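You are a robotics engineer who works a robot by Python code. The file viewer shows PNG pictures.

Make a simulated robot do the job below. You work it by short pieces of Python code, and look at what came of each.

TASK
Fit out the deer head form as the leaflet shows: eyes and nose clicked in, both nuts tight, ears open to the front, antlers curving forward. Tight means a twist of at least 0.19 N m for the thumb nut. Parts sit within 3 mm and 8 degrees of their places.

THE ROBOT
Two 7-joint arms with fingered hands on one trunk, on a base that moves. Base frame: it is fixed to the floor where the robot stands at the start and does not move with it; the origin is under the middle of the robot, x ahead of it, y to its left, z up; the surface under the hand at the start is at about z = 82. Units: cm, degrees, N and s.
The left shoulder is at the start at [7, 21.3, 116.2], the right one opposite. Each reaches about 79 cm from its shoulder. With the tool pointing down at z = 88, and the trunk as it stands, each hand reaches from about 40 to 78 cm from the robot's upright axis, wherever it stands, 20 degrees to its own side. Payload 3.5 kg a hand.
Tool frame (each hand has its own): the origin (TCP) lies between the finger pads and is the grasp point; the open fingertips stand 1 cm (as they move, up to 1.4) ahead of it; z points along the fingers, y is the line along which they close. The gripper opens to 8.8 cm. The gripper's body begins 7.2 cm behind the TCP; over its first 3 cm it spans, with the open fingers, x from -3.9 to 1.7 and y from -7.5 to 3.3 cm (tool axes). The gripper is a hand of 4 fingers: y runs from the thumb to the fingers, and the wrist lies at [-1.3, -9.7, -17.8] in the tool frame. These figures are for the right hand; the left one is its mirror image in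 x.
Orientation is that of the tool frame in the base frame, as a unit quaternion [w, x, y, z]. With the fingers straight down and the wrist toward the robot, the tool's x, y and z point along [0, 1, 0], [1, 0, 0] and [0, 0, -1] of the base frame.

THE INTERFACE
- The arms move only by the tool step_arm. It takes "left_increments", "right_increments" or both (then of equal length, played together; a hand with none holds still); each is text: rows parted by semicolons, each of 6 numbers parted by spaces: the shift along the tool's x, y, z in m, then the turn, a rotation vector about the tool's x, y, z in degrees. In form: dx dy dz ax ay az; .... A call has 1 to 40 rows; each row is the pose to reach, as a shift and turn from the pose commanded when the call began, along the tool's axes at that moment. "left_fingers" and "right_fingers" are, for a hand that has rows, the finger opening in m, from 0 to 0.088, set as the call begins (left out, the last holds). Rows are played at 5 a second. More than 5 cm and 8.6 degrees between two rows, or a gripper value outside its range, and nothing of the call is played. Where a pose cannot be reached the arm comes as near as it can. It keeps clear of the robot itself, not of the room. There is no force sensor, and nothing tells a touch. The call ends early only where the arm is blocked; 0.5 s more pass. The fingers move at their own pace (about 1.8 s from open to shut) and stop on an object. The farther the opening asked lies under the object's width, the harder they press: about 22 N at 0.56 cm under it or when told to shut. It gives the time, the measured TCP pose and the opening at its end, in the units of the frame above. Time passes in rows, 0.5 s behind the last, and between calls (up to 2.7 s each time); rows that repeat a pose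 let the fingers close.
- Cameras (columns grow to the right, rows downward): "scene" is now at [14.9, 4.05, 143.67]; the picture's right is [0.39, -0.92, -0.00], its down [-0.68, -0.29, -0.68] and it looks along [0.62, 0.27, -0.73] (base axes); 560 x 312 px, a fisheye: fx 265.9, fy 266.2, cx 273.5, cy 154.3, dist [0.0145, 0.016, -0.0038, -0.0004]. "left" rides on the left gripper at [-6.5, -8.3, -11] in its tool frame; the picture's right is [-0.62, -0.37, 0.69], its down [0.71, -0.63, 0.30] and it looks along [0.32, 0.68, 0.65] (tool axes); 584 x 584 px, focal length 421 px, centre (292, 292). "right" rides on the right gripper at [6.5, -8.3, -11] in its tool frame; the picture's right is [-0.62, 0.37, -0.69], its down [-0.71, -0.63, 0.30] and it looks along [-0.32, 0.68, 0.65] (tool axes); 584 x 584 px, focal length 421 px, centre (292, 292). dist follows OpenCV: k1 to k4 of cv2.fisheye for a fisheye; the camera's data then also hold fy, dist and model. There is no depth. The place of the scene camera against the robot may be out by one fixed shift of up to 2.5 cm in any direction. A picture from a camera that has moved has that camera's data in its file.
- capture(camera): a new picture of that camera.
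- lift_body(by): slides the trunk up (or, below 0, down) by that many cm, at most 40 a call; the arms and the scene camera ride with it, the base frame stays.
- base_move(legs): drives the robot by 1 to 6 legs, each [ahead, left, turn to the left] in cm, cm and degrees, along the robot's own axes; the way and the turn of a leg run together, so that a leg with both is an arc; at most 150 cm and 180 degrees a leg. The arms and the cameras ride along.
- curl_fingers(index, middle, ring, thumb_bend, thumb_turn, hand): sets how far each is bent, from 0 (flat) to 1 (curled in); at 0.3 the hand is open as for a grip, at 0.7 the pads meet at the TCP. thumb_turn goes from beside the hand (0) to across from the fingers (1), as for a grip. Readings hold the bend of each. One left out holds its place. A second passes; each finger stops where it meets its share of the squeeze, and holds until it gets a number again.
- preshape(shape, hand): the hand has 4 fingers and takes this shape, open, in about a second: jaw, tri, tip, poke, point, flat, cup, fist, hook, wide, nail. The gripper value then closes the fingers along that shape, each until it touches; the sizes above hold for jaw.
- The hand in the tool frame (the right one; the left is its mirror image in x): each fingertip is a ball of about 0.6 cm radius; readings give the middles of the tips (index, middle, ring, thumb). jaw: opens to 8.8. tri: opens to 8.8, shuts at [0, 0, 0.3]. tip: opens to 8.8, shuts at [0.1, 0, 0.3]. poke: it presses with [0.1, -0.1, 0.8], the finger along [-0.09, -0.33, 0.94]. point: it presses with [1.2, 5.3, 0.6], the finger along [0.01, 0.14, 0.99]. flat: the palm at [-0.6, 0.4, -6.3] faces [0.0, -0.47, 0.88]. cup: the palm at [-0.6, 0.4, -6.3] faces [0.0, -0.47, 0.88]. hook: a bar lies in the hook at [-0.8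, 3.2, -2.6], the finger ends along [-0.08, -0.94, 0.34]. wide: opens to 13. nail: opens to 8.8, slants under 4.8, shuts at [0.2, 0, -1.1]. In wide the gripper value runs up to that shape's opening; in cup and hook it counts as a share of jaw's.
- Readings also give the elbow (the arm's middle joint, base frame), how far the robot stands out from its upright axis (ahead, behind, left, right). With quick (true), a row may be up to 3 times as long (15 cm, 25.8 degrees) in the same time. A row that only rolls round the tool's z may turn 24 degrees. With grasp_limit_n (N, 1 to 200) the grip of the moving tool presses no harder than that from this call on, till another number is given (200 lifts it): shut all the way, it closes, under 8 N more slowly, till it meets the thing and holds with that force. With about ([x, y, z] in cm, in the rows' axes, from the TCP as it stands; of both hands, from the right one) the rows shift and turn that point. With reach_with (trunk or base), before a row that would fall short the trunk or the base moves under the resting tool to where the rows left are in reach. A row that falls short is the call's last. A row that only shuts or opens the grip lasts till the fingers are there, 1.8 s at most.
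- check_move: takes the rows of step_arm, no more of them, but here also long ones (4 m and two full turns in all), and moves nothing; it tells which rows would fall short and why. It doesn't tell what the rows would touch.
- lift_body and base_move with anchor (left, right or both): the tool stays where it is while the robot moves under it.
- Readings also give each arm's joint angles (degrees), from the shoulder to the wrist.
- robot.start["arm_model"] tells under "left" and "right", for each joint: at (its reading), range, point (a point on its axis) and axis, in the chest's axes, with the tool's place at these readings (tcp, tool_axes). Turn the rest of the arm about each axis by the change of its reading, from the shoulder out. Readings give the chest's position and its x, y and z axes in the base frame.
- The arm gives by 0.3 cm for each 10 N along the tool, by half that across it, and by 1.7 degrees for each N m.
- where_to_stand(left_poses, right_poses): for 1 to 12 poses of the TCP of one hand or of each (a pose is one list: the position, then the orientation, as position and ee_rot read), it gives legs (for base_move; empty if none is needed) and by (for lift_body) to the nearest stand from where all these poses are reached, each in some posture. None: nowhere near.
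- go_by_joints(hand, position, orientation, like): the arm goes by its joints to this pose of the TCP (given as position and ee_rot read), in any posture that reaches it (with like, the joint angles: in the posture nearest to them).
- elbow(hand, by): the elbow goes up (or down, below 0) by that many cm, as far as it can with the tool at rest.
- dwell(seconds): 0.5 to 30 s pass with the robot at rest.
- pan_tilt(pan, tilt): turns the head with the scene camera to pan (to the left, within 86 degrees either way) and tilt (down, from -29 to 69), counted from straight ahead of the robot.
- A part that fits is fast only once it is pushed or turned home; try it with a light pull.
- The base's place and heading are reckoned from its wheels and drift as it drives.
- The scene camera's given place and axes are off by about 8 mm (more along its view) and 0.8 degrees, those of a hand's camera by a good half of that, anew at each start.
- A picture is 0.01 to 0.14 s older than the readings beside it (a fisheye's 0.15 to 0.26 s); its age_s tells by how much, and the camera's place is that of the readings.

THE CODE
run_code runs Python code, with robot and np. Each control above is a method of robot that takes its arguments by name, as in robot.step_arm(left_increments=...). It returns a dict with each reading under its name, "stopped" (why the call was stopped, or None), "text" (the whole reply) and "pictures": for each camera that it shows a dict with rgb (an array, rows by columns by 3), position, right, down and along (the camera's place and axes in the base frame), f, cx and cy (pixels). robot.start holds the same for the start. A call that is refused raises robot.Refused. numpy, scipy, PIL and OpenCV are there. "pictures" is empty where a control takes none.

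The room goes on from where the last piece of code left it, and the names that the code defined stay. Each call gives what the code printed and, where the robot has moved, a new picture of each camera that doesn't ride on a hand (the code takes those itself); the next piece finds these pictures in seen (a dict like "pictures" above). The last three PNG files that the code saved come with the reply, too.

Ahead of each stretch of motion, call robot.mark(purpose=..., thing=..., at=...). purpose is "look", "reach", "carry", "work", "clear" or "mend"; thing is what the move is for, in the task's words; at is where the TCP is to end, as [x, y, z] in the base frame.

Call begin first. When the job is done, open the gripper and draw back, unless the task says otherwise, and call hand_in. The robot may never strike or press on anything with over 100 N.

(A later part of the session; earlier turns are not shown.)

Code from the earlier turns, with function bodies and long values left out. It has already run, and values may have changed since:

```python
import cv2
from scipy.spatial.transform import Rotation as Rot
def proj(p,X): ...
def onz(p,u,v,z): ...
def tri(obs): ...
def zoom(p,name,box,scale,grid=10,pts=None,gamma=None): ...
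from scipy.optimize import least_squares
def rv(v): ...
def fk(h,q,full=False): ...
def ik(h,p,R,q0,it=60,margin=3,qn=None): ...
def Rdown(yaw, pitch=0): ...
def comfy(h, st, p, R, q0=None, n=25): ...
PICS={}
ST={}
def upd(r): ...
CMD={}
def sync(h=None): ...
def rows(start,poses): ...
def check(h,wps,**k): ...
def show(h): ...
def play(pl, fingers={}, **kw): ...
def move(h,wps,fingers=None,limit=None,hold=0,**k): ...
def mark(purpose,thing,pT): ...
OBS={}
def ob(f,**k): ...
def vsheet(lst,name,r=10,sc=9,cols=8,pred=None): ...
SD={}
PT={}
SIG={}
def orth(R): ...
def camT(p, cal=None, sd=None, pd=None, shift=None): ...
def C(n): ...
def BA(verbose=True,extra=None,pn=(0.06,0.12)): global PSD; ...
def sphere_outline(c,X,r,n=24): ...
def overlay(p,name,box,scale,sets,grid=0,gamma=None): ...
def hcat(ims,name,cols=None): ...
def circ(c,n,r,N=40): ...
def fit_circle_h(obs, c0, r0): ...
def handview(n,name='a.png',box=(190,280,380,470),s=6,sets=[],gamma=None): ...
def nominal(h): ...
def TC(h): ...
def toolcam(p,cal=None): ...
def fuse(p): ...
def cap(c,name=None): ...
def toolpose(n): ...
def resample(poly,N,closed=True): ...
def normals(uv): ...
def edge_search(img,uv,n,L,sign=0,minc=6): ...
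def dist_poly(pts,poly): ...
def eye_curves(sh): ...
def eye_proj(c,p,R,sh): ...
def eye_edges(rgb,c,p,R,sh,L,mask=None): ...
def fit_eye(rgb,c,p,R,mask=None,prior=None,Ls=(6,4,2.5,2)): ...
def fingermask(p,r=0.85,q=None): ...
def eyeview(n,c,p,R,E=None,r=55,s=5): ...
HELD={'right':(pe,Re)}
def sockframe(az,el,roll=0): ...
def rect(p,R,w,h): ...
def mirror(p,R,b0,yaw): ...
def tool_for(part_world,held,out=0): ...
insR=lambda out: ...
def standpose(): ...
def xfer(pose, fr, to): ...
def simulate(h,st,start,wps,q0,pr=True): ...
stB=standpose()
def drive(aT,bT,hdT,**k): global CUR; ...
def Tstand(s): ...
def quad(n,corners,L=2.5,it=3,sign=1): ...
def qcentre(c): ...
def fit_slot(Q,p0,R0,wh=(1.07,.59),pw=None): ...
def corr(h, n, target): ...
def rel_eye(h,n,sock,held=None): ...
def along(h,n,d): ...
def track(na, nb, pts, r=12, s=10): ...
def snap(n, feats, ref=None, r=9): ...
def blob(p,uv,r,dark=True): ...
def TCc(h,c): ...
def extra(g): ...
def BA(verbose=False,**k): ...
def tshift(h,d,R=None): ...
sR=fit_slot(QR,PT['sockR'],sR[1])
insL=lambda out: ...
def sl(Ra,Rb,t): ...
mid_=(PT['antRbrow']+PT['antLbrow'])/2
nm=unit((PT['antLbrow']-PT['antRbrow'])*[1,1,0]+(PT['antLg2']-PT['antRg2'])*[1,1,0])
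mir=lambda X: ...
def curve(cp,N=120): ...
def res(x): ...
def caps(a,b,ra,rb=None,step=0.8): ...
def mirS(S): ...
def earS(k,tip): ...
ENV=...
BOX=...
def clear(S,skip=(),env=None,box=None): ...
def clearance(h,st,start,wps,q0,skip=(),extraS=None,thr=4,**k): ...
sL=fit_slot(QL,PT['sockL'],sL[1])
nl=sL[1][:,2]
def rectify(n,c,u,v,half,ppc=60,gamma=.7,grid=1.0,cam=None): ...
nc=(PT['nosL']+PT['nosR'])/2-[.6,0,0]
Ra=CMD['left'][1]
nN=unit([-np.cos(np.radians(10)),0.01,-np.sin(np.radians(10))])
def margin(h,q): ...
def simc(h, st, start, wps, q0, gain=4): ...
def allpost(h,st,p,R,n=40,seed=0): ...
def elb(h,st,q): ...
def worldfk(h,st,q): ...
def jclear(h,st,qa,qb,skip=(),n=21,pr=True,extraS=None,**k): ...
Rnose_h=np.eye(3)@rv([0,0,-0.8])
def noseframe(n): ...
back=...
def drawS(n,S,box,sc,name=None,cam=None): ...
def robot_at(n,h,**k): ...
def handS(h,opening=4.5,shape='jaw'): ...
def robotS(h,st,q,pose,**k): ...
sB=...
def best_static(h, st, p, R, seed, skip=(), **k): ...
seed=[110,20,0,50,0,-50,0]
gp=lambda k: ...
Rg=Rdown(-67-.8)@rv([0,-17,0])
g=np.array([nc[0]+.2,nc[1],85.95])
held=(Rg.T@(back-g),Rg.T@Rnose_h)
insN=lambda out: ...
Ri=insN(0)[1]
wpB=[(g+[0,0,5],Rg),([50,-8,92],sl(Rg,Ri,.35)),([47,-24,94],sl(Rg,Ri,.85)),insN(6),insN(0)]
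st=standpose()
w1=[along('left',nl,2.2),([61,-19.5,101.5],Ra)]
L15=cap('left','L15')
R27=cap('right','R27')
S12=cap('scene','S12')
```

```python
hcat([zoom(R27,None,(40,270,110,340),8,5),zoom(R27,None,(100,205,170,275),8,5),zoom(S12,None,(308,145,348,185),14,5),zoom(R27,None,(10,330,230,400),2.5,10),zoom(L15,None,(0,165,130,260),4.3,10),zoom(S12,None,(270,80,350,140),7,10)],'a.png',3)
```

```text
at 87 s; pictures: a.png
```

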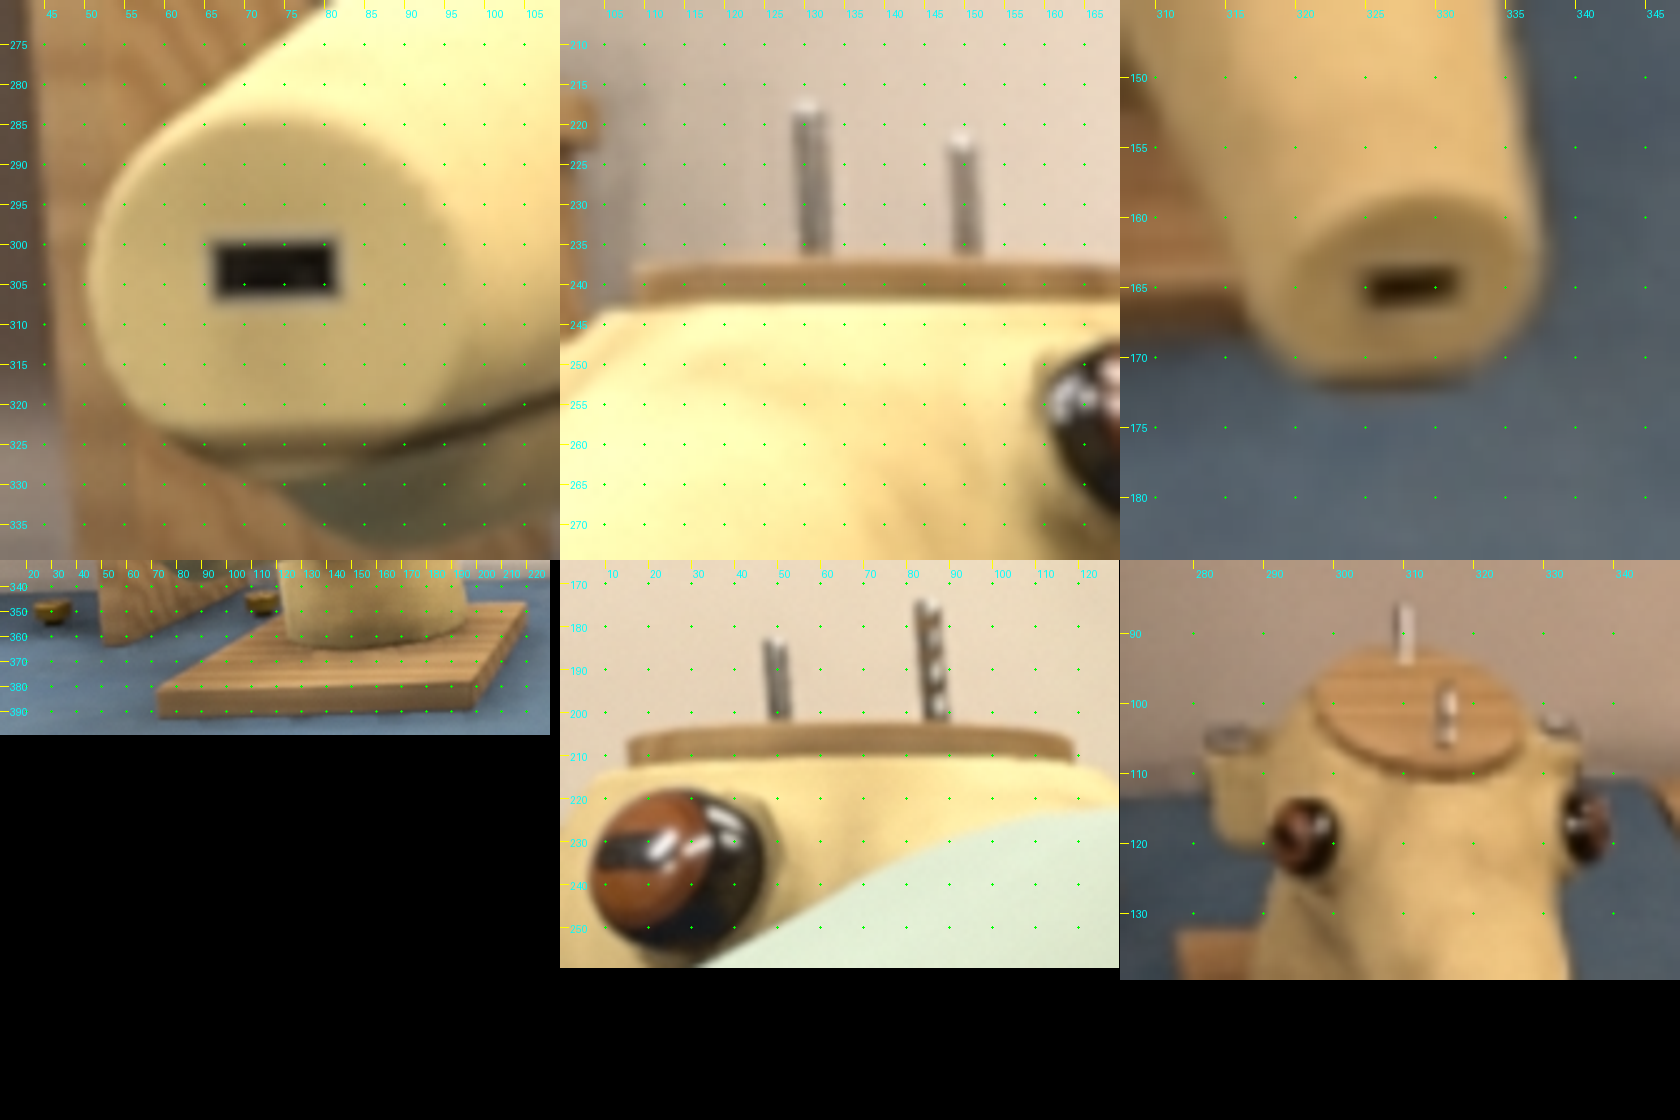

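```python
QN={'R27':quad('R27',[(66,299.7),(81.3,299.3),(81.7,306.5),(66.3,307)])}
ob('noseS',R27=qcentre(QN['R27']),S12=(328.3,164.9));ob('studFt',R27=(130.4,217.3),L15=(85,173.5),S12=(316.5,97.3));ob('studBt',R27=(149.6,221.5),L15=(49.5,182.7),S12=(310.3,86))
ob('baseFL',R27=(73.3,380.3),S12=(284,166.7));ob('baseFR',R27=(198.5,378));ob('baseBR',R27=(220,346));ob('tabBR',R27=(299.5,335),S12=(346.5,111));ob('nut1',R27=(30.5,347.3));ob('legRFL',R27=(50.3,363));ob('baseBL',S12=(278,132.7));ob('nut2',S12=(265.5,125))
ob('earRtip',S12=(214.7,155.5));ob('antRg2',S12=(212,80));ob('antRtip',S12=(190.5,135))
BA();print(SD[4],PT['noseS'],PSD['noseS'])
def moveENV(s):
    global sL,sR,mid_,nm
    T=Tstand(s)
    for k in ENV: ENV[k]=np.c_[[T((x,np.eye(3)))[0] for x in ENV[k][:,:3]],ENV[k][:,3]]
    for k,(lo,hi) in BOX.items():
        c=(np.array(lo)+np.array(hi))/2 if k not in('table','wall') else np.array([lo[0],-10,82.]);d=T((c,np.eye(3)))[0]-c;BOX[k]=(np.array(lo)+d,np.array(hi)+d)
moveENV(4)
face={'R27':[(50.7,303),(52.5,295),(58,288.5),(66,285),(75,284.2),(84,286.3),(92,291.5),(96.5,299),(97.5,308),(95,316),(54,316),(59,322)],
'S12':[(320,166),(321.5,162),(325,159.5),(330,158.4),(334.5,159.7),(336.7,163),(336,167.3),(321,169.5)],
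'S9':[(298,222),(300,218.5),(304,216.8),(310,216.2),(316,217),(320,219.3),(321.3,222.5)],
'S2':[(296,122),(297,118),(300,114),(304,111.8),(308,111.3),(310.8,114),(310,119)],'S0':[(391.5,176),(393,172),(397,168.7),(402,167.4),(407,168.5),(409.3,171.5),(408,175)]}
yawF=np.degrees(np.arctan2(*(PT['studBb']+PT['studBt']-PT['studFb']-PT['studFt'])[[1,0]]));print('yawF',yawF)
def res(x):
    R=sockframe(180+yawF,x[0]);t=np.linspace(0,2*np.pi,80,endpoint=False);E_=PT['noseS']+np.outer(x[1]*np.cos(t),R[:,0])+np.outer(x[2]*np.sin(t)+x[3],R[:,1])
    return np.concatenate([dist_poly(np.array(p,float)+proj(C(n),PT['noseS'])-OBS['noseS'][n],proj(C(n),E_)) for n,p in face.items()])
s=least_squares(res,[-5,2.3,2.3,0]);print(s.x,np.sqrt(np.mean(s.fun**2)),np.sqrt(np.diag(np.linalg.inv(s.jac.T@s.jac)))*.4)
sN=(PT['noseS'].copy(),sockframe(180+yawF,s.x[0]));sN=fit_slot(QN,*sN,wh=(1.6,.7))
nc=(PT['nosL']+PT['nosR'])/2-[.6,0,0];print(nc,PT['eblkBR'],np.degrees(np.arctan2(*(PT['nosL']-PT['nosR'])[[1,0]])))
```

```text
rms 0.524810339158475 prior rms 0.4527106947700871 it 5
  outlier baseBL L0 [-2.32  0.  ]
  outlier tabFL L1 [ 3.15 -0.5 ]
  outlier antLbase L1 [-0.72  2.22]
  outlier baseFL R27 [-1.11  1.86]
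  outlier pup1 R5 [1.94 0.81]
  outlier antRtip R5 [-0.3  2.1]
left [-0.25 -0.02  0.32  0.2   0.42  0.74] +- [0.07 0.07 0.06 0.1  0.11 0.08]
right [-0.16 -0.02 -1.   -0.58 -0.02  0.74] +- [0.07 0.07 0.06 0.1  0.09 0.09]
[-0.42  0.86  0.01  0.02 -0.04  0.68] [ 53.72 -30.58  95.67] [0.19 0.11 0.11]
yawF 0.056704441038534545
[ 2.3   2.28  2.11 -0.21] 0.3954590810868557 [1.05 0.02 0.03 0.02]
slot [ 53.9  -30.45  95.63   0.03  -2.03  -0.88   1.55   0.67] 0.8506642012319704
[49.14 11.54 86.44] [51.4   8.   84.56] 89.75199981448358
at 87 s; pictures: none, as the robot has not moved
```

```python
sN=(PT['noseS'].copy(),sockframe(180+yawF,0));nN=sN[1][:,2]
Rg=Rdown(-67.3)@rv([0,-10,0]);g=np.array([nc[0]+.2,nc[1],85.95]);back=np.array([nc[0],nc[1],84.55]);Rnose_h=rv([0,0,-.3]);held=(Rg.T@(back-g),Rg.T@Rnose_h)
insN=lambda out:tool_for((sN[0],noseframe(nN)),held,out);Ri=insN(0)[1];Ra=CMD['left'][1];st=standpose()
wA=[([43,-8,97],sl(Ra,Rg,.5)),(g+[-1,-1,10],Rg)]
wpB=[(g+[0,0,5],Rg),([49,-8,92],sl(Rg,Ri,.35)),([46,-23,94],sl(Rg,Ri,.85)),insN(6),insN(0)]
o=clearance('left',st,CMD['left'],wA+[(g,Rg)]+wpB,ST['left_joint angles'],skip=('form','eyeblk'),opening=6)
r=check('left',wA+[(g,Rg)]+wpB)
if 'every row' in r['text']:
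    mark('reach','nose',g)
    upd(robot.preshape(shape='tri',hand='left'))
    move('left',wA,fingers=5.6);L16=cap('left','L16')
    move('left',[(g+[0,0,3],Rg)]);L17=cap('left','L17')
    zoom(L16,'a.png',(0,0,584,584),2,20);zoom(L17,'b.png',(0,0,584,584),2,20)
```

```text
clearance {} of 32 ik err 0.01
32 rows: every row is in reach
left fingertips at the last pose, as now bent (base frame): [[59.9, -11.9, 96.9], [56.1, -9.9, 97.0], [55.3, -9.3, 98.3], [57.9, -7.4, 94.9]]
left at [48.18 10.42 95.84] err [-0.16 -0.12 -0.11] rot err [-0.16  0.02 -0.22] open 5.71 q [137.4, 29.8, -29.4, 75.0, -62.0, -45.9, -37.9]
left at [49.28 11.47 88.98] err [-0.06 -0.07  0.03] rot err [-0.26  0.14 -0.07] open 5.71 q [126.2, 32.9, -26.0, 70.4, -60.4, -41.3, -42.8]
at 93 s; pictures: scene, a.png, b.png
```

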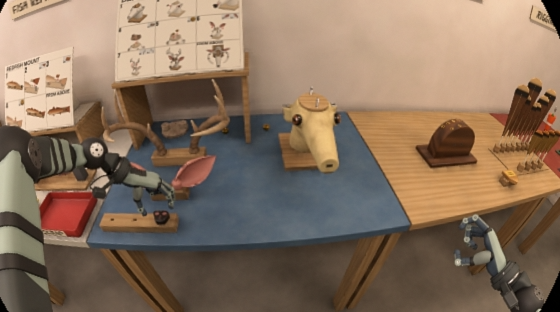

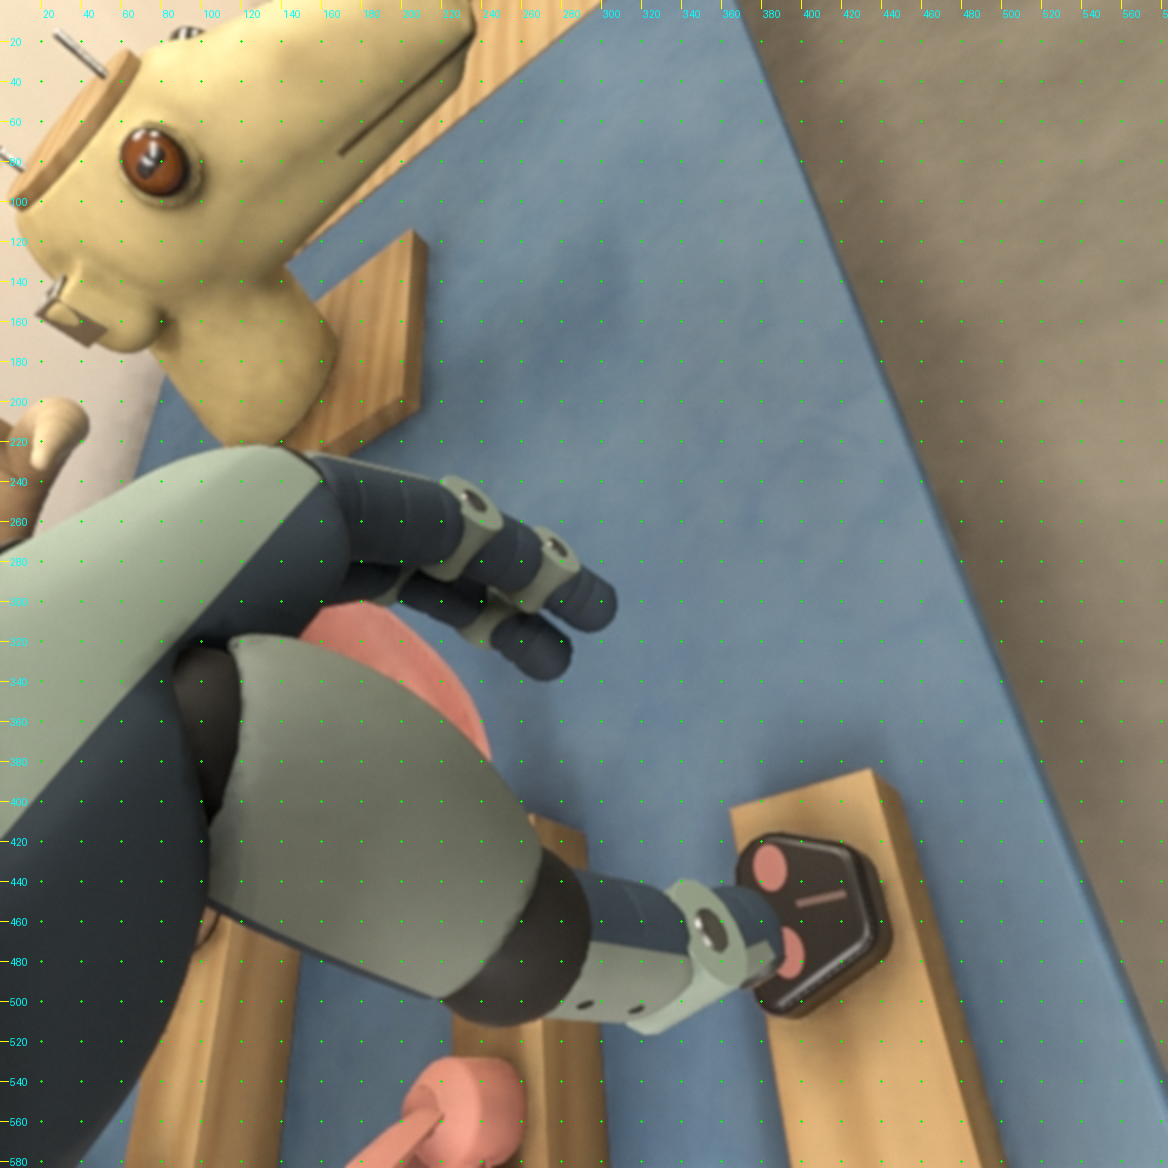

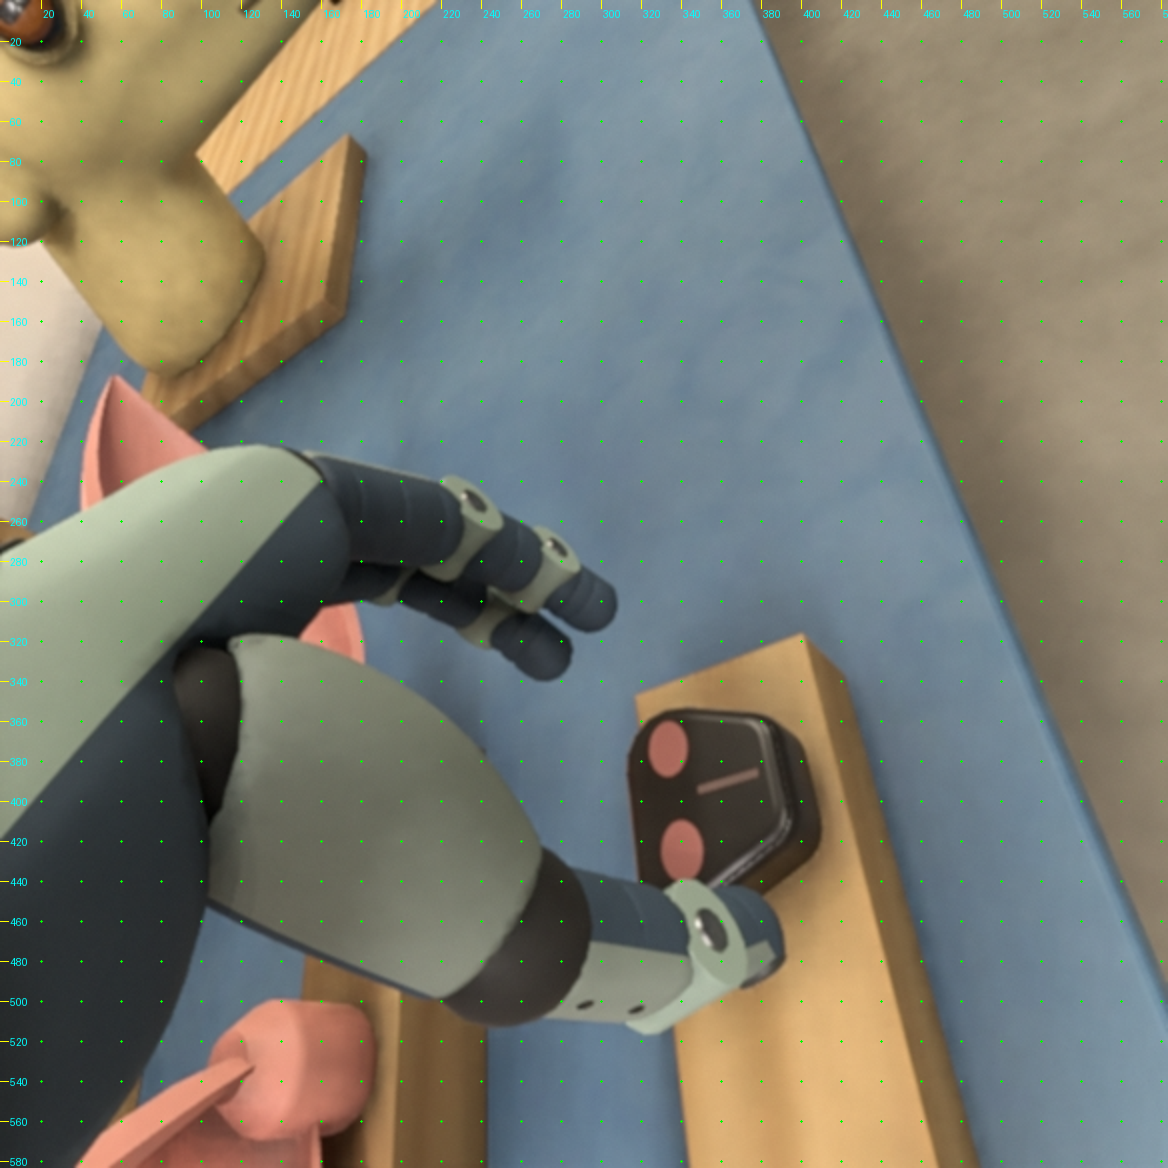

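```python
def pinkblob(n,uv,r):
    a=PICS[n]['rgb'].astype(float);u,v=int(round(uv[0])),int(round(uv[1]));w=(a[...,0]-a[...,1])[v-r:v+r+1,u-r:u+r+1]
    th=(w[r-2:r+3,r-2:r+3].mean()+8)/2;m=(w>th).astype('uint8');_,lab=cv2.connectedComponents(m);m=lab==lab[r,r];yy,xx=np.mgrid[-r:r+1,-r:r+1]
    return np.array([u+xx[m].mean(),v+yy[m].mean()])
ob('nosR',L16=pinkblob('L16',(384,432.7),16),L17=pinkblob('L17',(333.3,373),18));ob('nosL',L17=pinkblob('L17',(340,424),19));print(OBS['nosR'],OBS['nosL']['L17'])
ob('phT',L16=(397.5,451),L17=(347.8,394.2),L1=(555.5,311.3));ob('phB',L16=(422,446),L17=(378,385),L1=(566,321))
ob('eblkBR',L16=(364,403.5),L17=(316.5,347));ob('eblkFR',L16=(435,383),L17=(401,315.5));ob('baseFR',L16=(206,113.5),L17=(173,66));ob('studFt',L16=(27.5,16));ob('earRtip',L17=(56.5,185.5))
SIG['phT']=SIG['phB']=1
BA()
for k in('nosL','nosR','phT','phB','eblkBR','eblkFR'):print(k,PT[k])
nc=(PT['nosL']+PT['nosR'])/2-[.6,0,0]
hcat([rectify(n,c_,[0,-1,0],[1,0,0],3,70) for c_ in(nc,np.r_[nc[:2],84.55]) for n in('L16','L17','R5')],'a.png',3)
```

```text
{'R4': (202.5, 426.7), 'R5': (271.7, 358.8), 'S0': (227.3, 206.2), 'S2': (154, 212.5), 'S4': (324.3, 192), 'L1': (561, 301), 'L16': (np.float64(384.49838187702267), np.float64(433.36893203883494)), 'L17': (np.float64(333.5894495412844), np.float64(374.0642201834862))} (np.float64(340.70355731225294), np.float64(424.44466403162056))
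rms 0.5340096775923979 prior rms 0.46071534356113764 it 4
  outlier baseBL L0 [-2.43  0.05]
  outlier tabFL L1 [ 3.13 -0.45]
  outlier antLbase L1 [-0.75  2.24]
  outlier baseFL R27 [-0.97  1.83]
  outlier pup1 R5 [1.95 0.86]
  outlier antRtip R5 [-0.27  2.12]
left [-0.24 -0.    0.31  0.23  0.41  0.74] +- [0.06 0.06 0.06 0.09 0.1  0.08]
right [-0.18 -0.01 -1.   -0.55  0.    0.74] +- [0.06 0.06 0.06 0.09 0.09 0.09]
nosL [49.82 12.53 86.36]
nosR [49.82 10.46 86.36]
phT [49.36 11.42 86.26]
phB [48.08 11.4  86.19]
eblkBR [51.5   7.97 84.5 ]
eblkFR [47.08  7.91 84.41]
at 93 s; pictures: a.png
```

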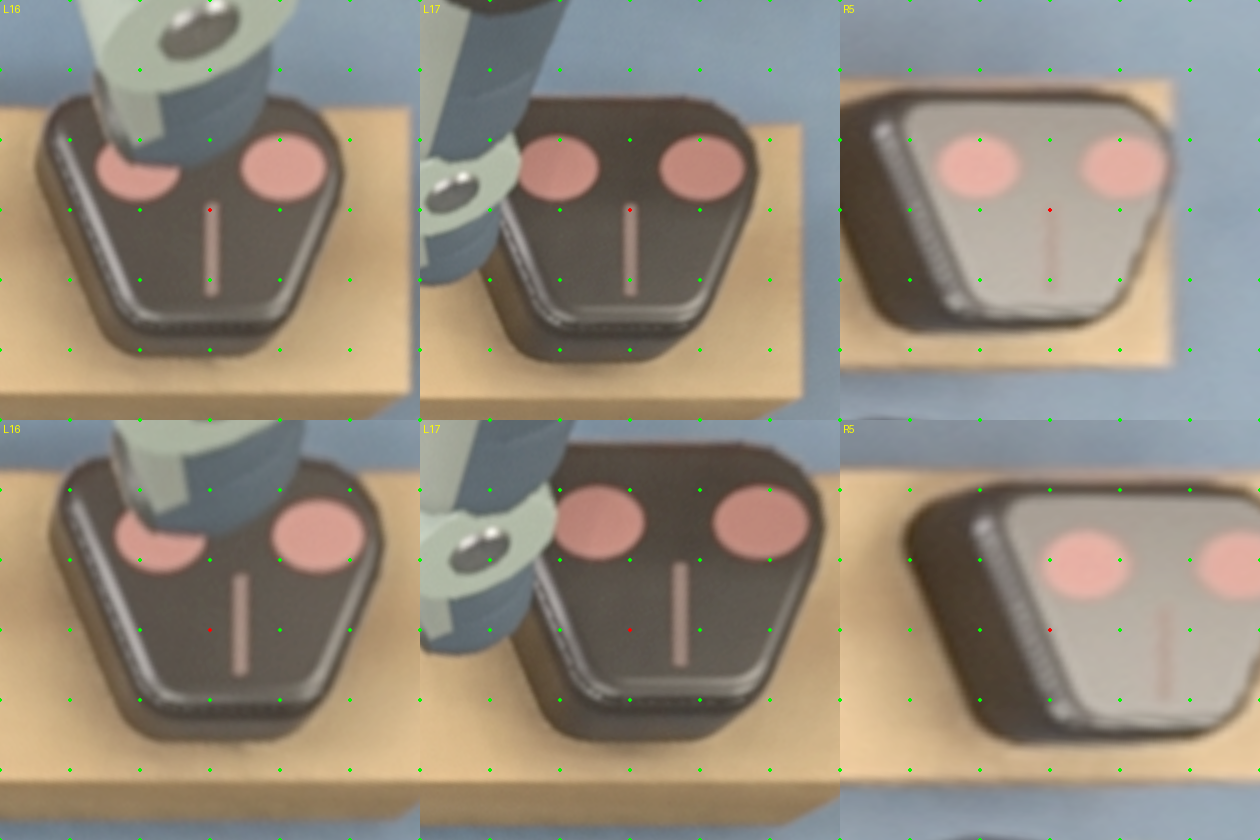

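```python
g=np.array([nc[0]+.36,nc[1]-.17,85.87]);Rg=Rdown(-67)@rv([0,-10,0])
c_=corr('left','L17',(g,Rg))
move('left',[c_],v=1.2)
move('left',[CMD['left']],fingers=0,limit=12,hold=5);L18=cap('left','L18');print(ST['left_fingertips'])
if 3<ST['left_opening']<4.5:
    mark('carry','nose',g+[0,0,4])
    move('left',[(CMD['left'][0]+[0,0,4.5],CMD['left'][1])],v=0.7);L19=cap('left','L19');print(ST['left_fingertips'])
    hcat([zoom(PICS[n],None,(230,290,430,490),4,10,gamma=.7) for n in('L18','L19')],'a.png')
```

```text
left at [49.58 11.25 85.68] err [-0.03 -0.23 -0.15] rot err [0.05 0.23 0.02] open 5.71 q [121.3, 33.1, -24.6, 69.3, -59.1, -38.2, -44.6]
left at [49.59 11.24 85.71] err [-0.02 -0.24 -0.12] rot err [0.05 0.23 0.02] open 3.1 q [121.4, 33.0, -24.6, 69.3, -59.1, -38.2, -44.6]
[[-0.76, 2.13, 0.3], [0.75, 2.06, 0.26], [2.25, -0.44, -5.38], [0.01, -2.47, 0.26]]
left at [49.55 11.5  90.29] err [-0.06  0.02 -0.04] rot err [0.05 0.23 0.02] open 3.1 q [128.0, 32.6, -26.2, 70.1, -60.1, -42.7, -41.3]
[[-0.76, 2.13, 0.3], [0.75, 2.06, 0.26], [2.06, -0.41, -5.4], [-0.07, -2.52, 0.27]]
at 99 s; pictures: scene, a.png
```

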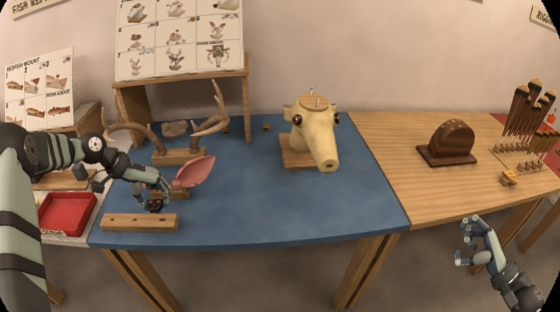

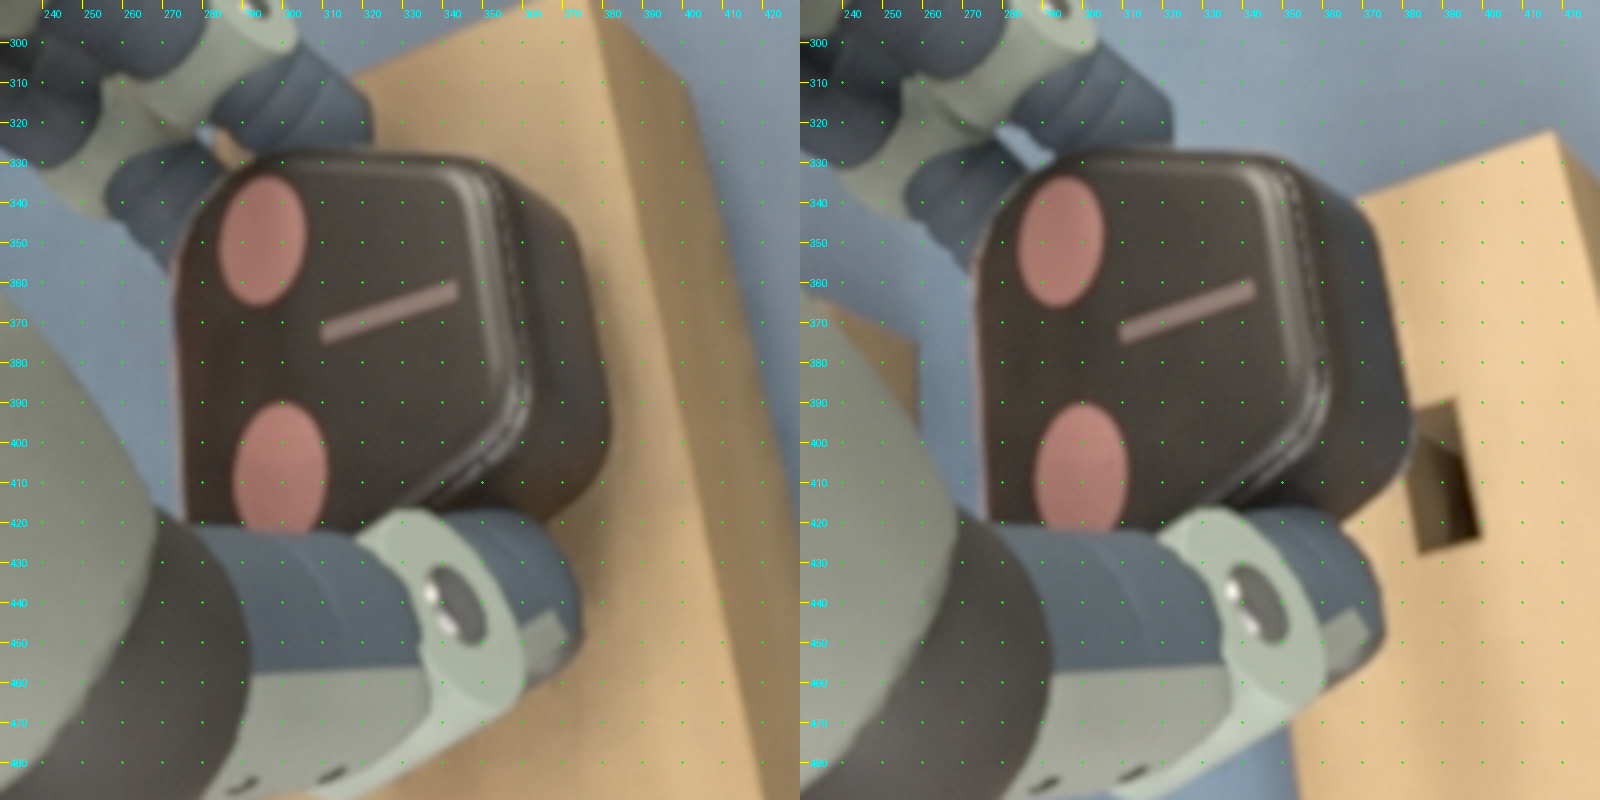

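```python
ob('eblkBR',L19=(368,339));ob('eblkFR',L19=(417.5,321.5));
for n,ref in(('L18','L17'),('L19','L17')):
    for f in('baseFR','earRtip'):
        uv=proj(C(n),PT[f]);print(n,f,uv)
snap('L18',['baseFR','eblkFR','earRtip'],'L17');snap('L19',['baseFR','earRtip'],'L17');BA()
hq=quad('L19',[(379,393.5),(393.5,388.5),(400,424.5),(384.5,428.3)],L=2,it=1)
zb=84.46;H=np.array([onz(C('L19'),*u,zb) for u in[(393.5,388.5),(400,424.5),(384.5,428.3)]]);print(H)
hole=(H[0]+H[2])/2;print('hole',hole,'nose centre',(PT['nosL']+PT['nosR'])/2-[.6,0,0])
def nosefeat(n): return np.array([pinkblob(n,(295,349.5),22),(310,373),(343.5,361.5)])
F=nosefeat('L18');t,R=toolpose('L18');W=np.array([onz(C('L18'),*u,z) for u,z in zip(F,(PT['nosR'][2],86.3,86.3))]);print(W,W-np.array([PT[k] for k in('nosR','phT','phB')]))
```

```text
L18 baseFR [155.81  38.57]
L18 earRtip [  1.29 147.05]
L19 baseFR [183.5   65.76]
L19 earRtip [ 80.02 192.3 ]
Traceback (most recent call last):
  File "code79", line 6, in <module>
    snap('L18',['baseFR','eblkFR','earRtip'],'L17');snap('L19',['baseFR','earRtip'],'L17');BA()
    ~~~~^^^^^^^^^^^^^^^^^^^^^^^^^^^^^^^^^^^^^^^^^^^
  File "code44", line 5, in snap
    u,v=OBS[f][ref];d=proj(C(n),PT[f])-proj(C(ref),PT[f]);t=track(ref,n,[(u,v,*d)],r=r,s=5)[0]
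                                                            ~~~~~^^^^^^^^^^^^^^^^^^^^^^^^^^
  File "code42", line 8, in track
    M=cv2.matchTemplate(W,T,cv2.TM_CCOEFF_NORMED);j,i=np.unravel_index(M.argmax(),M.shape)
cv2.error: OpenCV(4.12.0) /io/opencv/modules/imgproc/src/templmatch.cpp:1179: error: (-215:Assertion failed) _img.size().height <= _templ.size().height && _img.size().width <= _templ.size().width in function 'matchTemplate'
at 99 s; pictures: none, as the robot has not moved
```

```python
snap('L19',['baseFR','earRtip'],'L17');BA()
zb=84.46;H=np.array([onz(C('L19'),*u,zb) for u in[(393.5,388.5),(400,424.5),(384.5,428.3)]]);print(H)
hole=(H[0]+H[2])/2;nc=(PT['nosL']+PT['nosR'])/2-[.6,0,0];print('hole',hole,'nose centre',nc)
def nosefeat(n): return np.array([pinkblob(n,(295,349.5),22),(310,373),(343.5,361.5)])
F=nosefeat('L18');t,R=toolpose('L18');W=np.array([onz(C('L18'),*u,z) for u,z in zip(F,(PT['nosR'][2],86.3,86.3))]);print(W,W-np.array([PT[k] for k in('nosR','phT','phB')]))
```

```text
rms 2.3891062884660546 prior rms 0.4565438518799065 it 2
  outlier baseBL L0 [-2.52  0.08]
  outlier tabFL L1 [ 3.15 -0.44]
  outlier antLbase L1 [-0.75  2.24]
  outlier eblkBR L19 [-33.08  10.9 ]
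  outlier baseFL R27 [-0.91  1.82]
  outlier pup1 R5 [1.97 0.87]
  outlier antRtip R5 [-0.26  2.13]
left [-0.24 -0.    0.32  0.26  0.42  0.76] +- [0.06 0.06 0.05 0.09 0.09 0.08]
right [-0.19 -0.   -1.   -0.53  0.01  0.73] +- [0.06 0.06 0.06 0.09 0.09 0.09]
[[48.9  10.71 84.46]
 [48.94 12.29 84.46]
 [49.67 12.3  84.46]]
hole [49.28 11.5  84.46] nose centre [49.23 11.49 86.36]
[[49.77 10.51 86.36]
 [49.3  11.49 86.3 ]
 [48.02 11.48 86.3 ]] [[-0.06  0.05  0.  ]
 [-0.08  0.07  0.05]
 [-0.08  0.08  0.12]]
at 99 s; pictures: none, as the robot has not moved
```

```python
del OBS['eblkBR']['L19'];BA()
t,R=toolpose('L18');W=np.array([onz(C('L18'),*u,z) for u,z in zip(F,(PT['nosR'][2],PT['phT'][2]+.05,PT['phT'][2]+.05))]);dN=(W-np.array([PT[k] for k in('nosR','phT','phB')])).mean(0)*[1,1,0];print(dN)
HELD['left']=(R.T@(hole+dN-t),R.T@np.eye(3));print(HELD['left'])
sN=(PT['noseS'].copy(),sockframe(180+yawF,0));nN=sN[1][:,2]
insN=lambda out:tool_for((sN[0],noseframe(nN)),HELD['left'],out);Ri=insN(0)[1];Rg=CMD['left'][1]
wB=[([48.5,4,92],sl(Rg,Ri,.12)),([48,-10,93],sl(Rg,Ri,.42)),([45.5,-23,94.5],sl(Rg,Ri,.85)),insN(6.5)]
o=clearance('left',standpose(),CMD['left'],wB,ST['left_joint angles'],skip=('eyeblk',))
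r=check('left',wB+[insN(-.5)])
if 'every row' in r['text']:
    mark('carry','nose',insN(0)[0])
    move('left',wB,v=3,w=6.5);L20=cap('left','L20');R28=cap('right','R28');S13=cap('scene','S13')
    overlay(L20,'a.png',(0,0,584,584),2,[proj(C('L20'),rect(*sN,1.55,.67))],20);zoom(R28,'b.png',(0,230,160,390),7,10)
```

```text
rms 0.5394348431163786 prior rms 0.4565617571873807 it 1
  outlier baseBL L0 [-2.53  0.08]
  outlier tabFL L1 [ 3.15 -0.44]
  outlier antLbase L1 [-0.75  2.24]
  outlier baseFL R27 [-0.91  1.83]
  outlier pup1 R5 [1.97 0.87]
  outlier antRtip R5 [-0.26  2.13]
left [-0.24 -0.    0.32  0.26  0.42  0.76] +- [0.06 0.06 0.05 0.09 0.09 0.08]
right [-0.19 -0.   -1.   -0.53  0.01  0.73] +- [0.06 0.06 0.06 0.09 0.09 0.09]
[-0.08  0.07  0.  ]
(array([ 0.04, -0.4 ,  1.36]), array([[ 0.91,  0.39, -0.17],
       [ 0.39, -0.92, -0.01],
       [-0.16, -0.06, -0.98]]))
clearance {} of 16 ik err 0.01
18 rows: every row is in reach
left fingertips at the last pose, as now bent (base frame): [[61.6, -11.4, 96.1], [61.6, -10.8, 97.4], [55.4, -9.8, 98.6], [60.0, -7.2, 94.9]]
left at [ 46.05 -31.05  95.87] err [ 0.12 -0.15 -0.14] rot err [-0.08  0.08  0.18] open 3.06 q [119.8, -9.5, 31.6, 103.8, 10.3, 79.2, -78.5]
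at 104 s; pictures: scene, a.png, b.png
```

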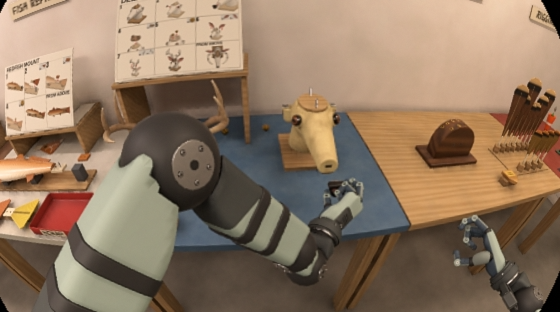

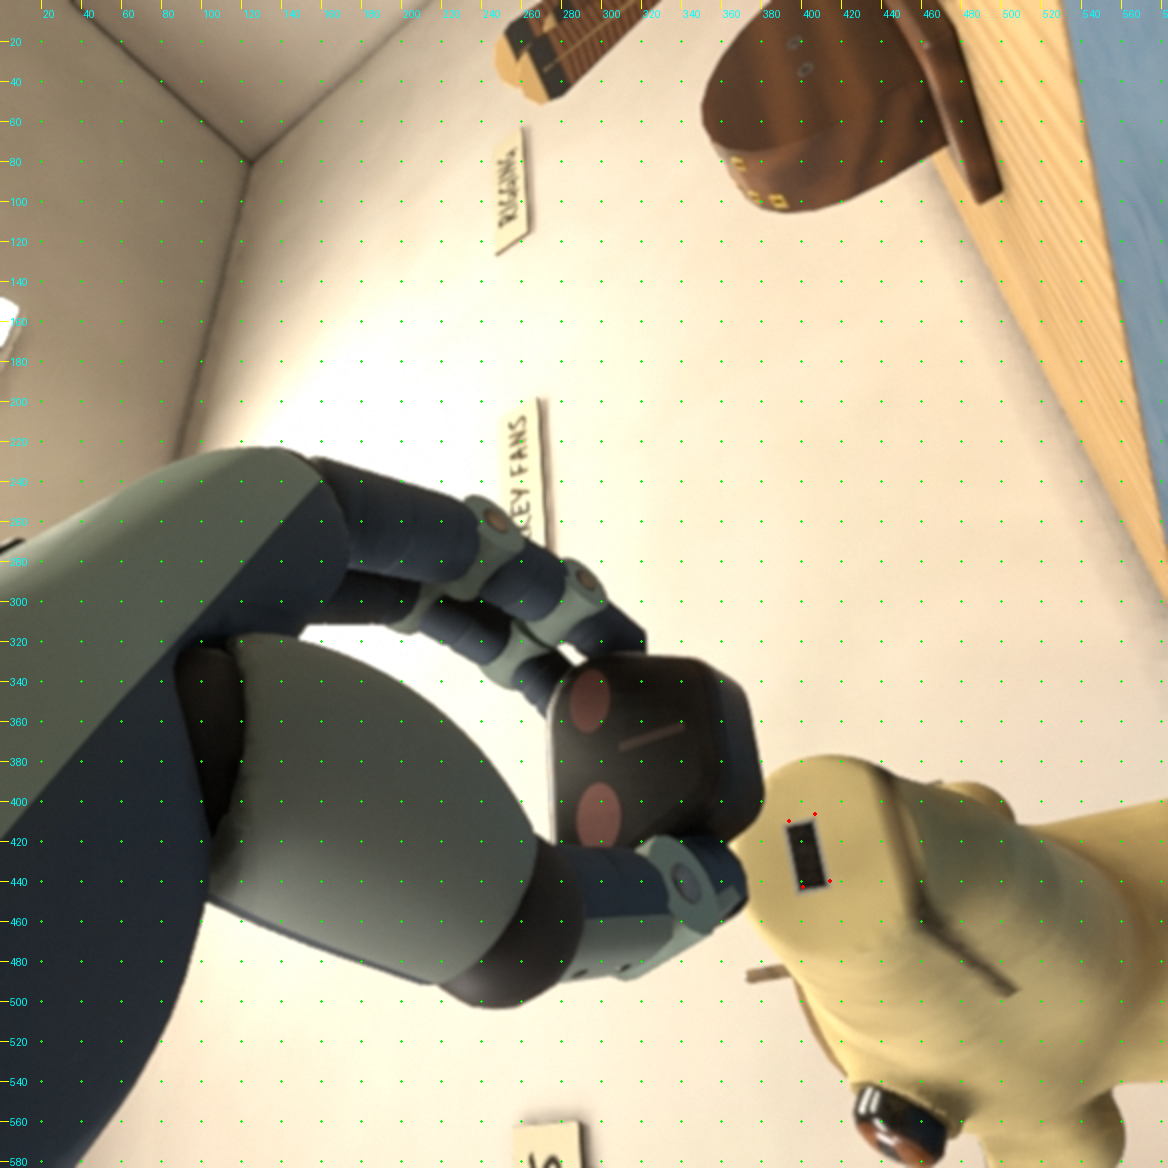

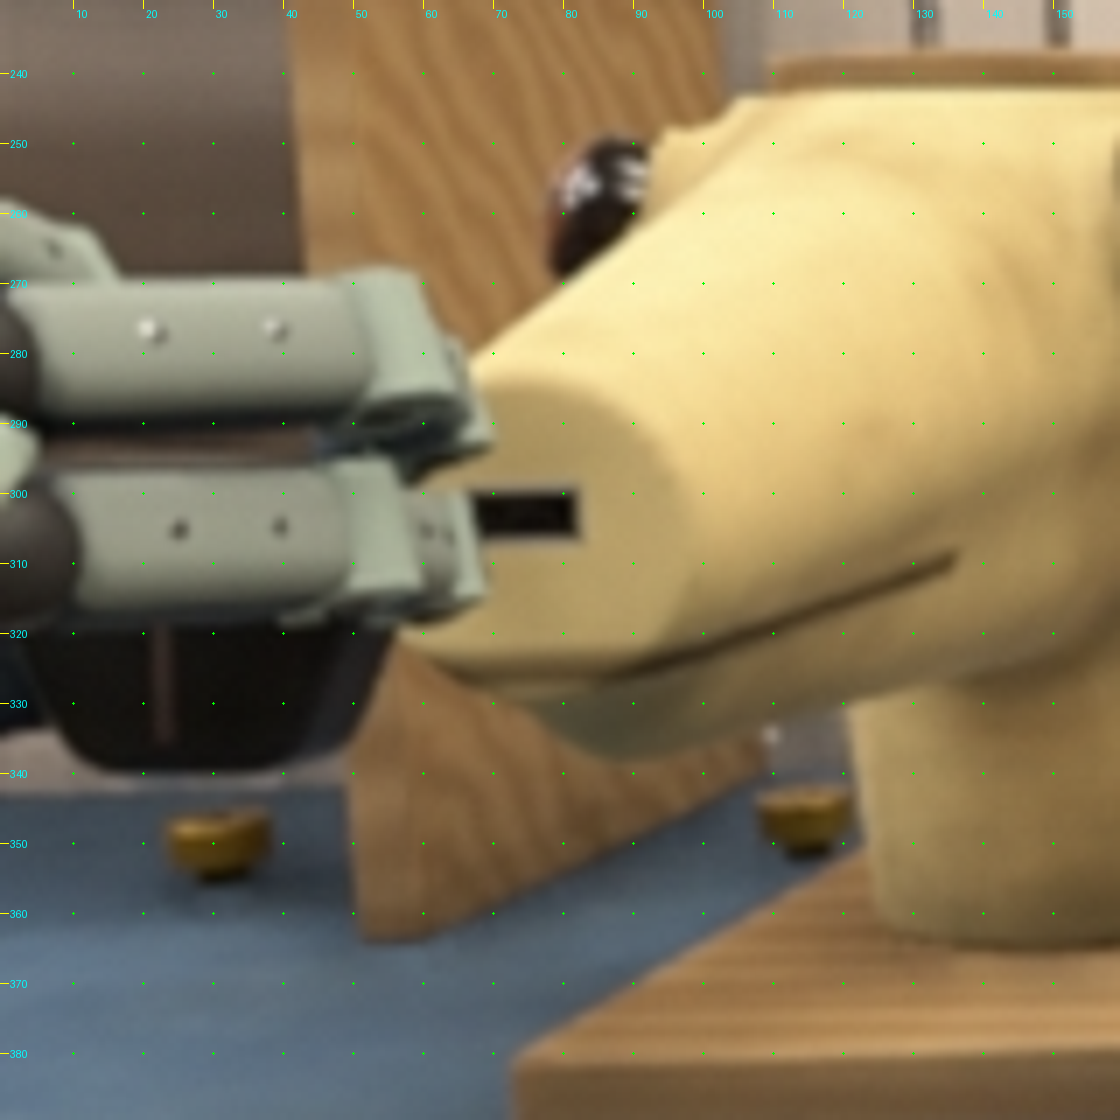

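```python
print(track('L19','L20',[(295,349),(300,405),(326,367)],r=14,s=5))
QN['L20']=quad('L20',proj(C('L20'),rect(*sN,1.55,.67))+[-1,2.5],L=3);ob('noseS',L20=qcentre(QN['L20']));SIG['noseS']=.4
ob('studFt',L20=(373,488));ob('mouthL',L20=(507.5,495),L16=(169,77),L7=(556.5,429));SIG['mouthL']=1.5
BA();sN=fit_slot(QN,PT['noseS'],sockframe(180+yawF,0),wh=(1.55,.67),pw=.05);print(sN,PSD['noseS'])
sN=(sN[0],sockframe(180+yawF,0))
def rel(h,n,frame,pts=[[0,0,0],[0,0,-1.4]]):
    t,R=toolpose(n);pw,Rw=t+R@HELD[h][0],R@HELD[h][1];print(n,'part in target frame',[frame[1].T@(pw+Rw@np.array(x)-frame[0]) for x in pts],'rot',np.degrees(Rot.from_matrix(frame[1].T@Rw).as_rotvec()))
rel('left','L20',(sN[0],noseframe(nN)))
move('left',[corr('left','L20',insN(3.0))],v=1.5);L21=cap('left','L21');R29=cap('right','R29')
hcat([overlay(L21,None,(260,300,500,540),3.5,[proj(C('L21'),rect(*sN,1.55,.67)),proj(C('L21'),np.array([PT['studFt'],PT['mouthL']]))],20,gamma=.7),zoom(R29,None,(10,260,120,350),7,10,gamma=.7)],'a.png')
```

```text
[[-0.27  0.88  0.62]
 [-1.33 -0.02  0.92]
 [ 0.93 -0.03  0.72]]
rms 0.540192030588403 prior rms 0.45513630871263283 it 3
  outlier baseBL L0 [-2.51  0.07]
  outlier tabFL L1 [ 3.14 -0.48]
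  outlier antLbase L1 [-0.76  2.26]
  outlier baseFL R27 [-0.8   1.93]
  outlier pup1 R5 [1.98 0.84]
  outlier antRtip R5 [-0.25  2.14]
left [-0.22 -0.04  0.31  0.25  0.38  0.76] +- [0.05 0.05 0.05 0.08 0.09 0.08]
right [-0.2  -0.04 -1.01 -0.53  0.01  0.75] +- [0.05 0.06 0.06 0.09 0.08 0.08]
slot [ 53.71 -30.52  95.73   0.84  -1.16  -0.94   1.48   0.65] 0.9240592135917538
(array([ 53.71, -30.52,  95.73]), array([[-0.02, -0.01, -1.  ],
       [-1.  , -0.02,  0.02],
       [-0.02,  1.  , -0.01]])) [0.08 0.07 0.06]
L20 part in target frame [array([-0.23, -0.13,  6.34]), array([-0.23, -0.12,  4.94])] rot [ 0.15 -0.    0.05]
left at [ 49.33 -30.77  96.1 ] err [ 0.06 -0.01 -0.14] rot err [-0.15  0.06 -0.18] open 3.06 q [121.2, -13.1, 23.5, 98.3, 5.4, 73.8, -74.2]
at 105 s; pictures: scene, a.png
```

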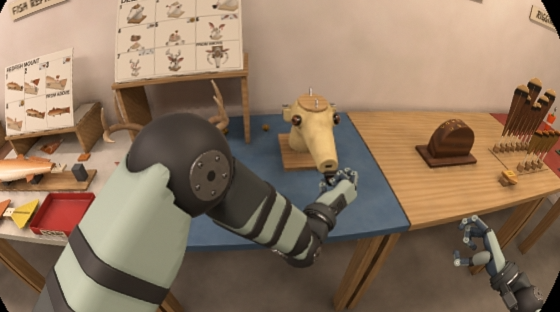

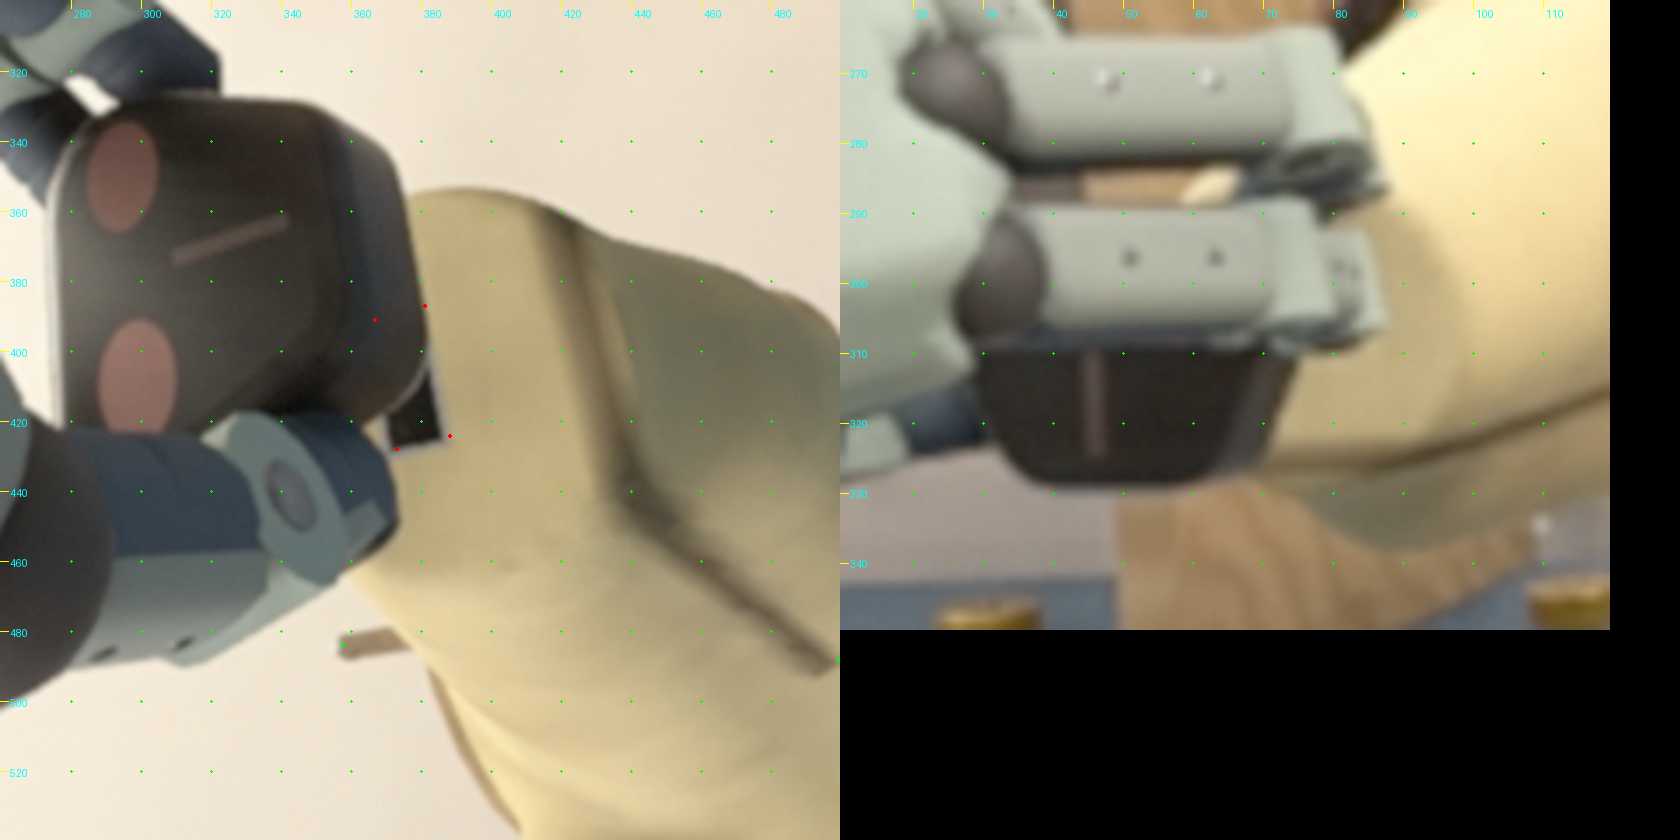

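```python
uv=proj(C('L21'),rect(*sN,1.5,.66));o_=np.array([(371.7,428.2),(386.3,425)]);d=np.mean([x-uv[np.linalg.norm(uv-x,axis=1).argmin()] for x in o_],0);print(d)
ob('noseS',L21=qcentre(uv)+d);ob('studFt',L21=(356.8,484.5));BA();sN=(PT['noseS'].copy(),sN[1]);print(sN[0])
rel('left','L21',(sN[0],noseframe(nN)))
mark('work','nose',insN(0)[0])
move('left',[corr('left','L21',insN(1.8)),corr('left','L21',insN(0.6))],v=0.5);L22=cap('left','L22');R30=cap('right','R30')
rel('left','L22',(sN[0],noseframe(nN)));print(track('L21','L22',[(295,349),(300,405),(326,367)],r=14,s=6))
hcat([overlay(L22,None,(240,290,480,530),3.5,[proj(C('L22'),rect(*sN,1.55,.67)),proj(C('L22'),np.array([PT['studFt'],PT['mouthL']]))],20,gamma=.7),zoom(R30,None,(10,260,120,350),7,10,gamma=.7)],'a.png')
```

```text
[-1.42  1.31]
rms 0.539011620843986 prior rms 0.4519348874350277 it 2
  outlier baseBL L0 [-2.51  0.07]
  outlier tabFL L1 [ 3.13 -0.49]
  outlier antLbase L1 [-0.76  2.26]
  outlier baseFL R27 [-0.78  1.94]
  outlier pup1 R5 [1.98 0.84]
  outlier antRtip R5 [-0.26  2.15]
left [-0.21 -0.05  0.3   0.26  0.37  0.76] +- [0.05 0.05 0.05 0.08 0.09 0.08]
right [-0.21 -0.05 -1.02 -0.52  0.02  0.76] +- [0.05 0.06 0.06 0.09 0.08 0.08]
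[ 53.73 -30.52  95.76]
L21 part in target frame [array([-0.  ,  0.02,  3.02]), array([-0.  ,  0.01,  1.62])] rot [-0.33  0.03  0.07]
left at [ 51.76 -30.79  96.24] err [ 0.06  0.   -0.01] rot err [-0.11  0.12  0.07] open 3.06 q [120.2, -13.9, 20.2, 93.4, 3.7, 70.1, -73.0]
L22 part in target frame [array([0.12, 0.08, 0.66]), array([ 0.12,  0.08, -0.74])] rot [ 0.3   0.06 -0.08]
[[ 0.91 -0.08  0.98]
 [ 1.07  0.05  0.99]
 [-0.37 -0.06  0.98]]
at 107 s; pictures: scene, a.png
```

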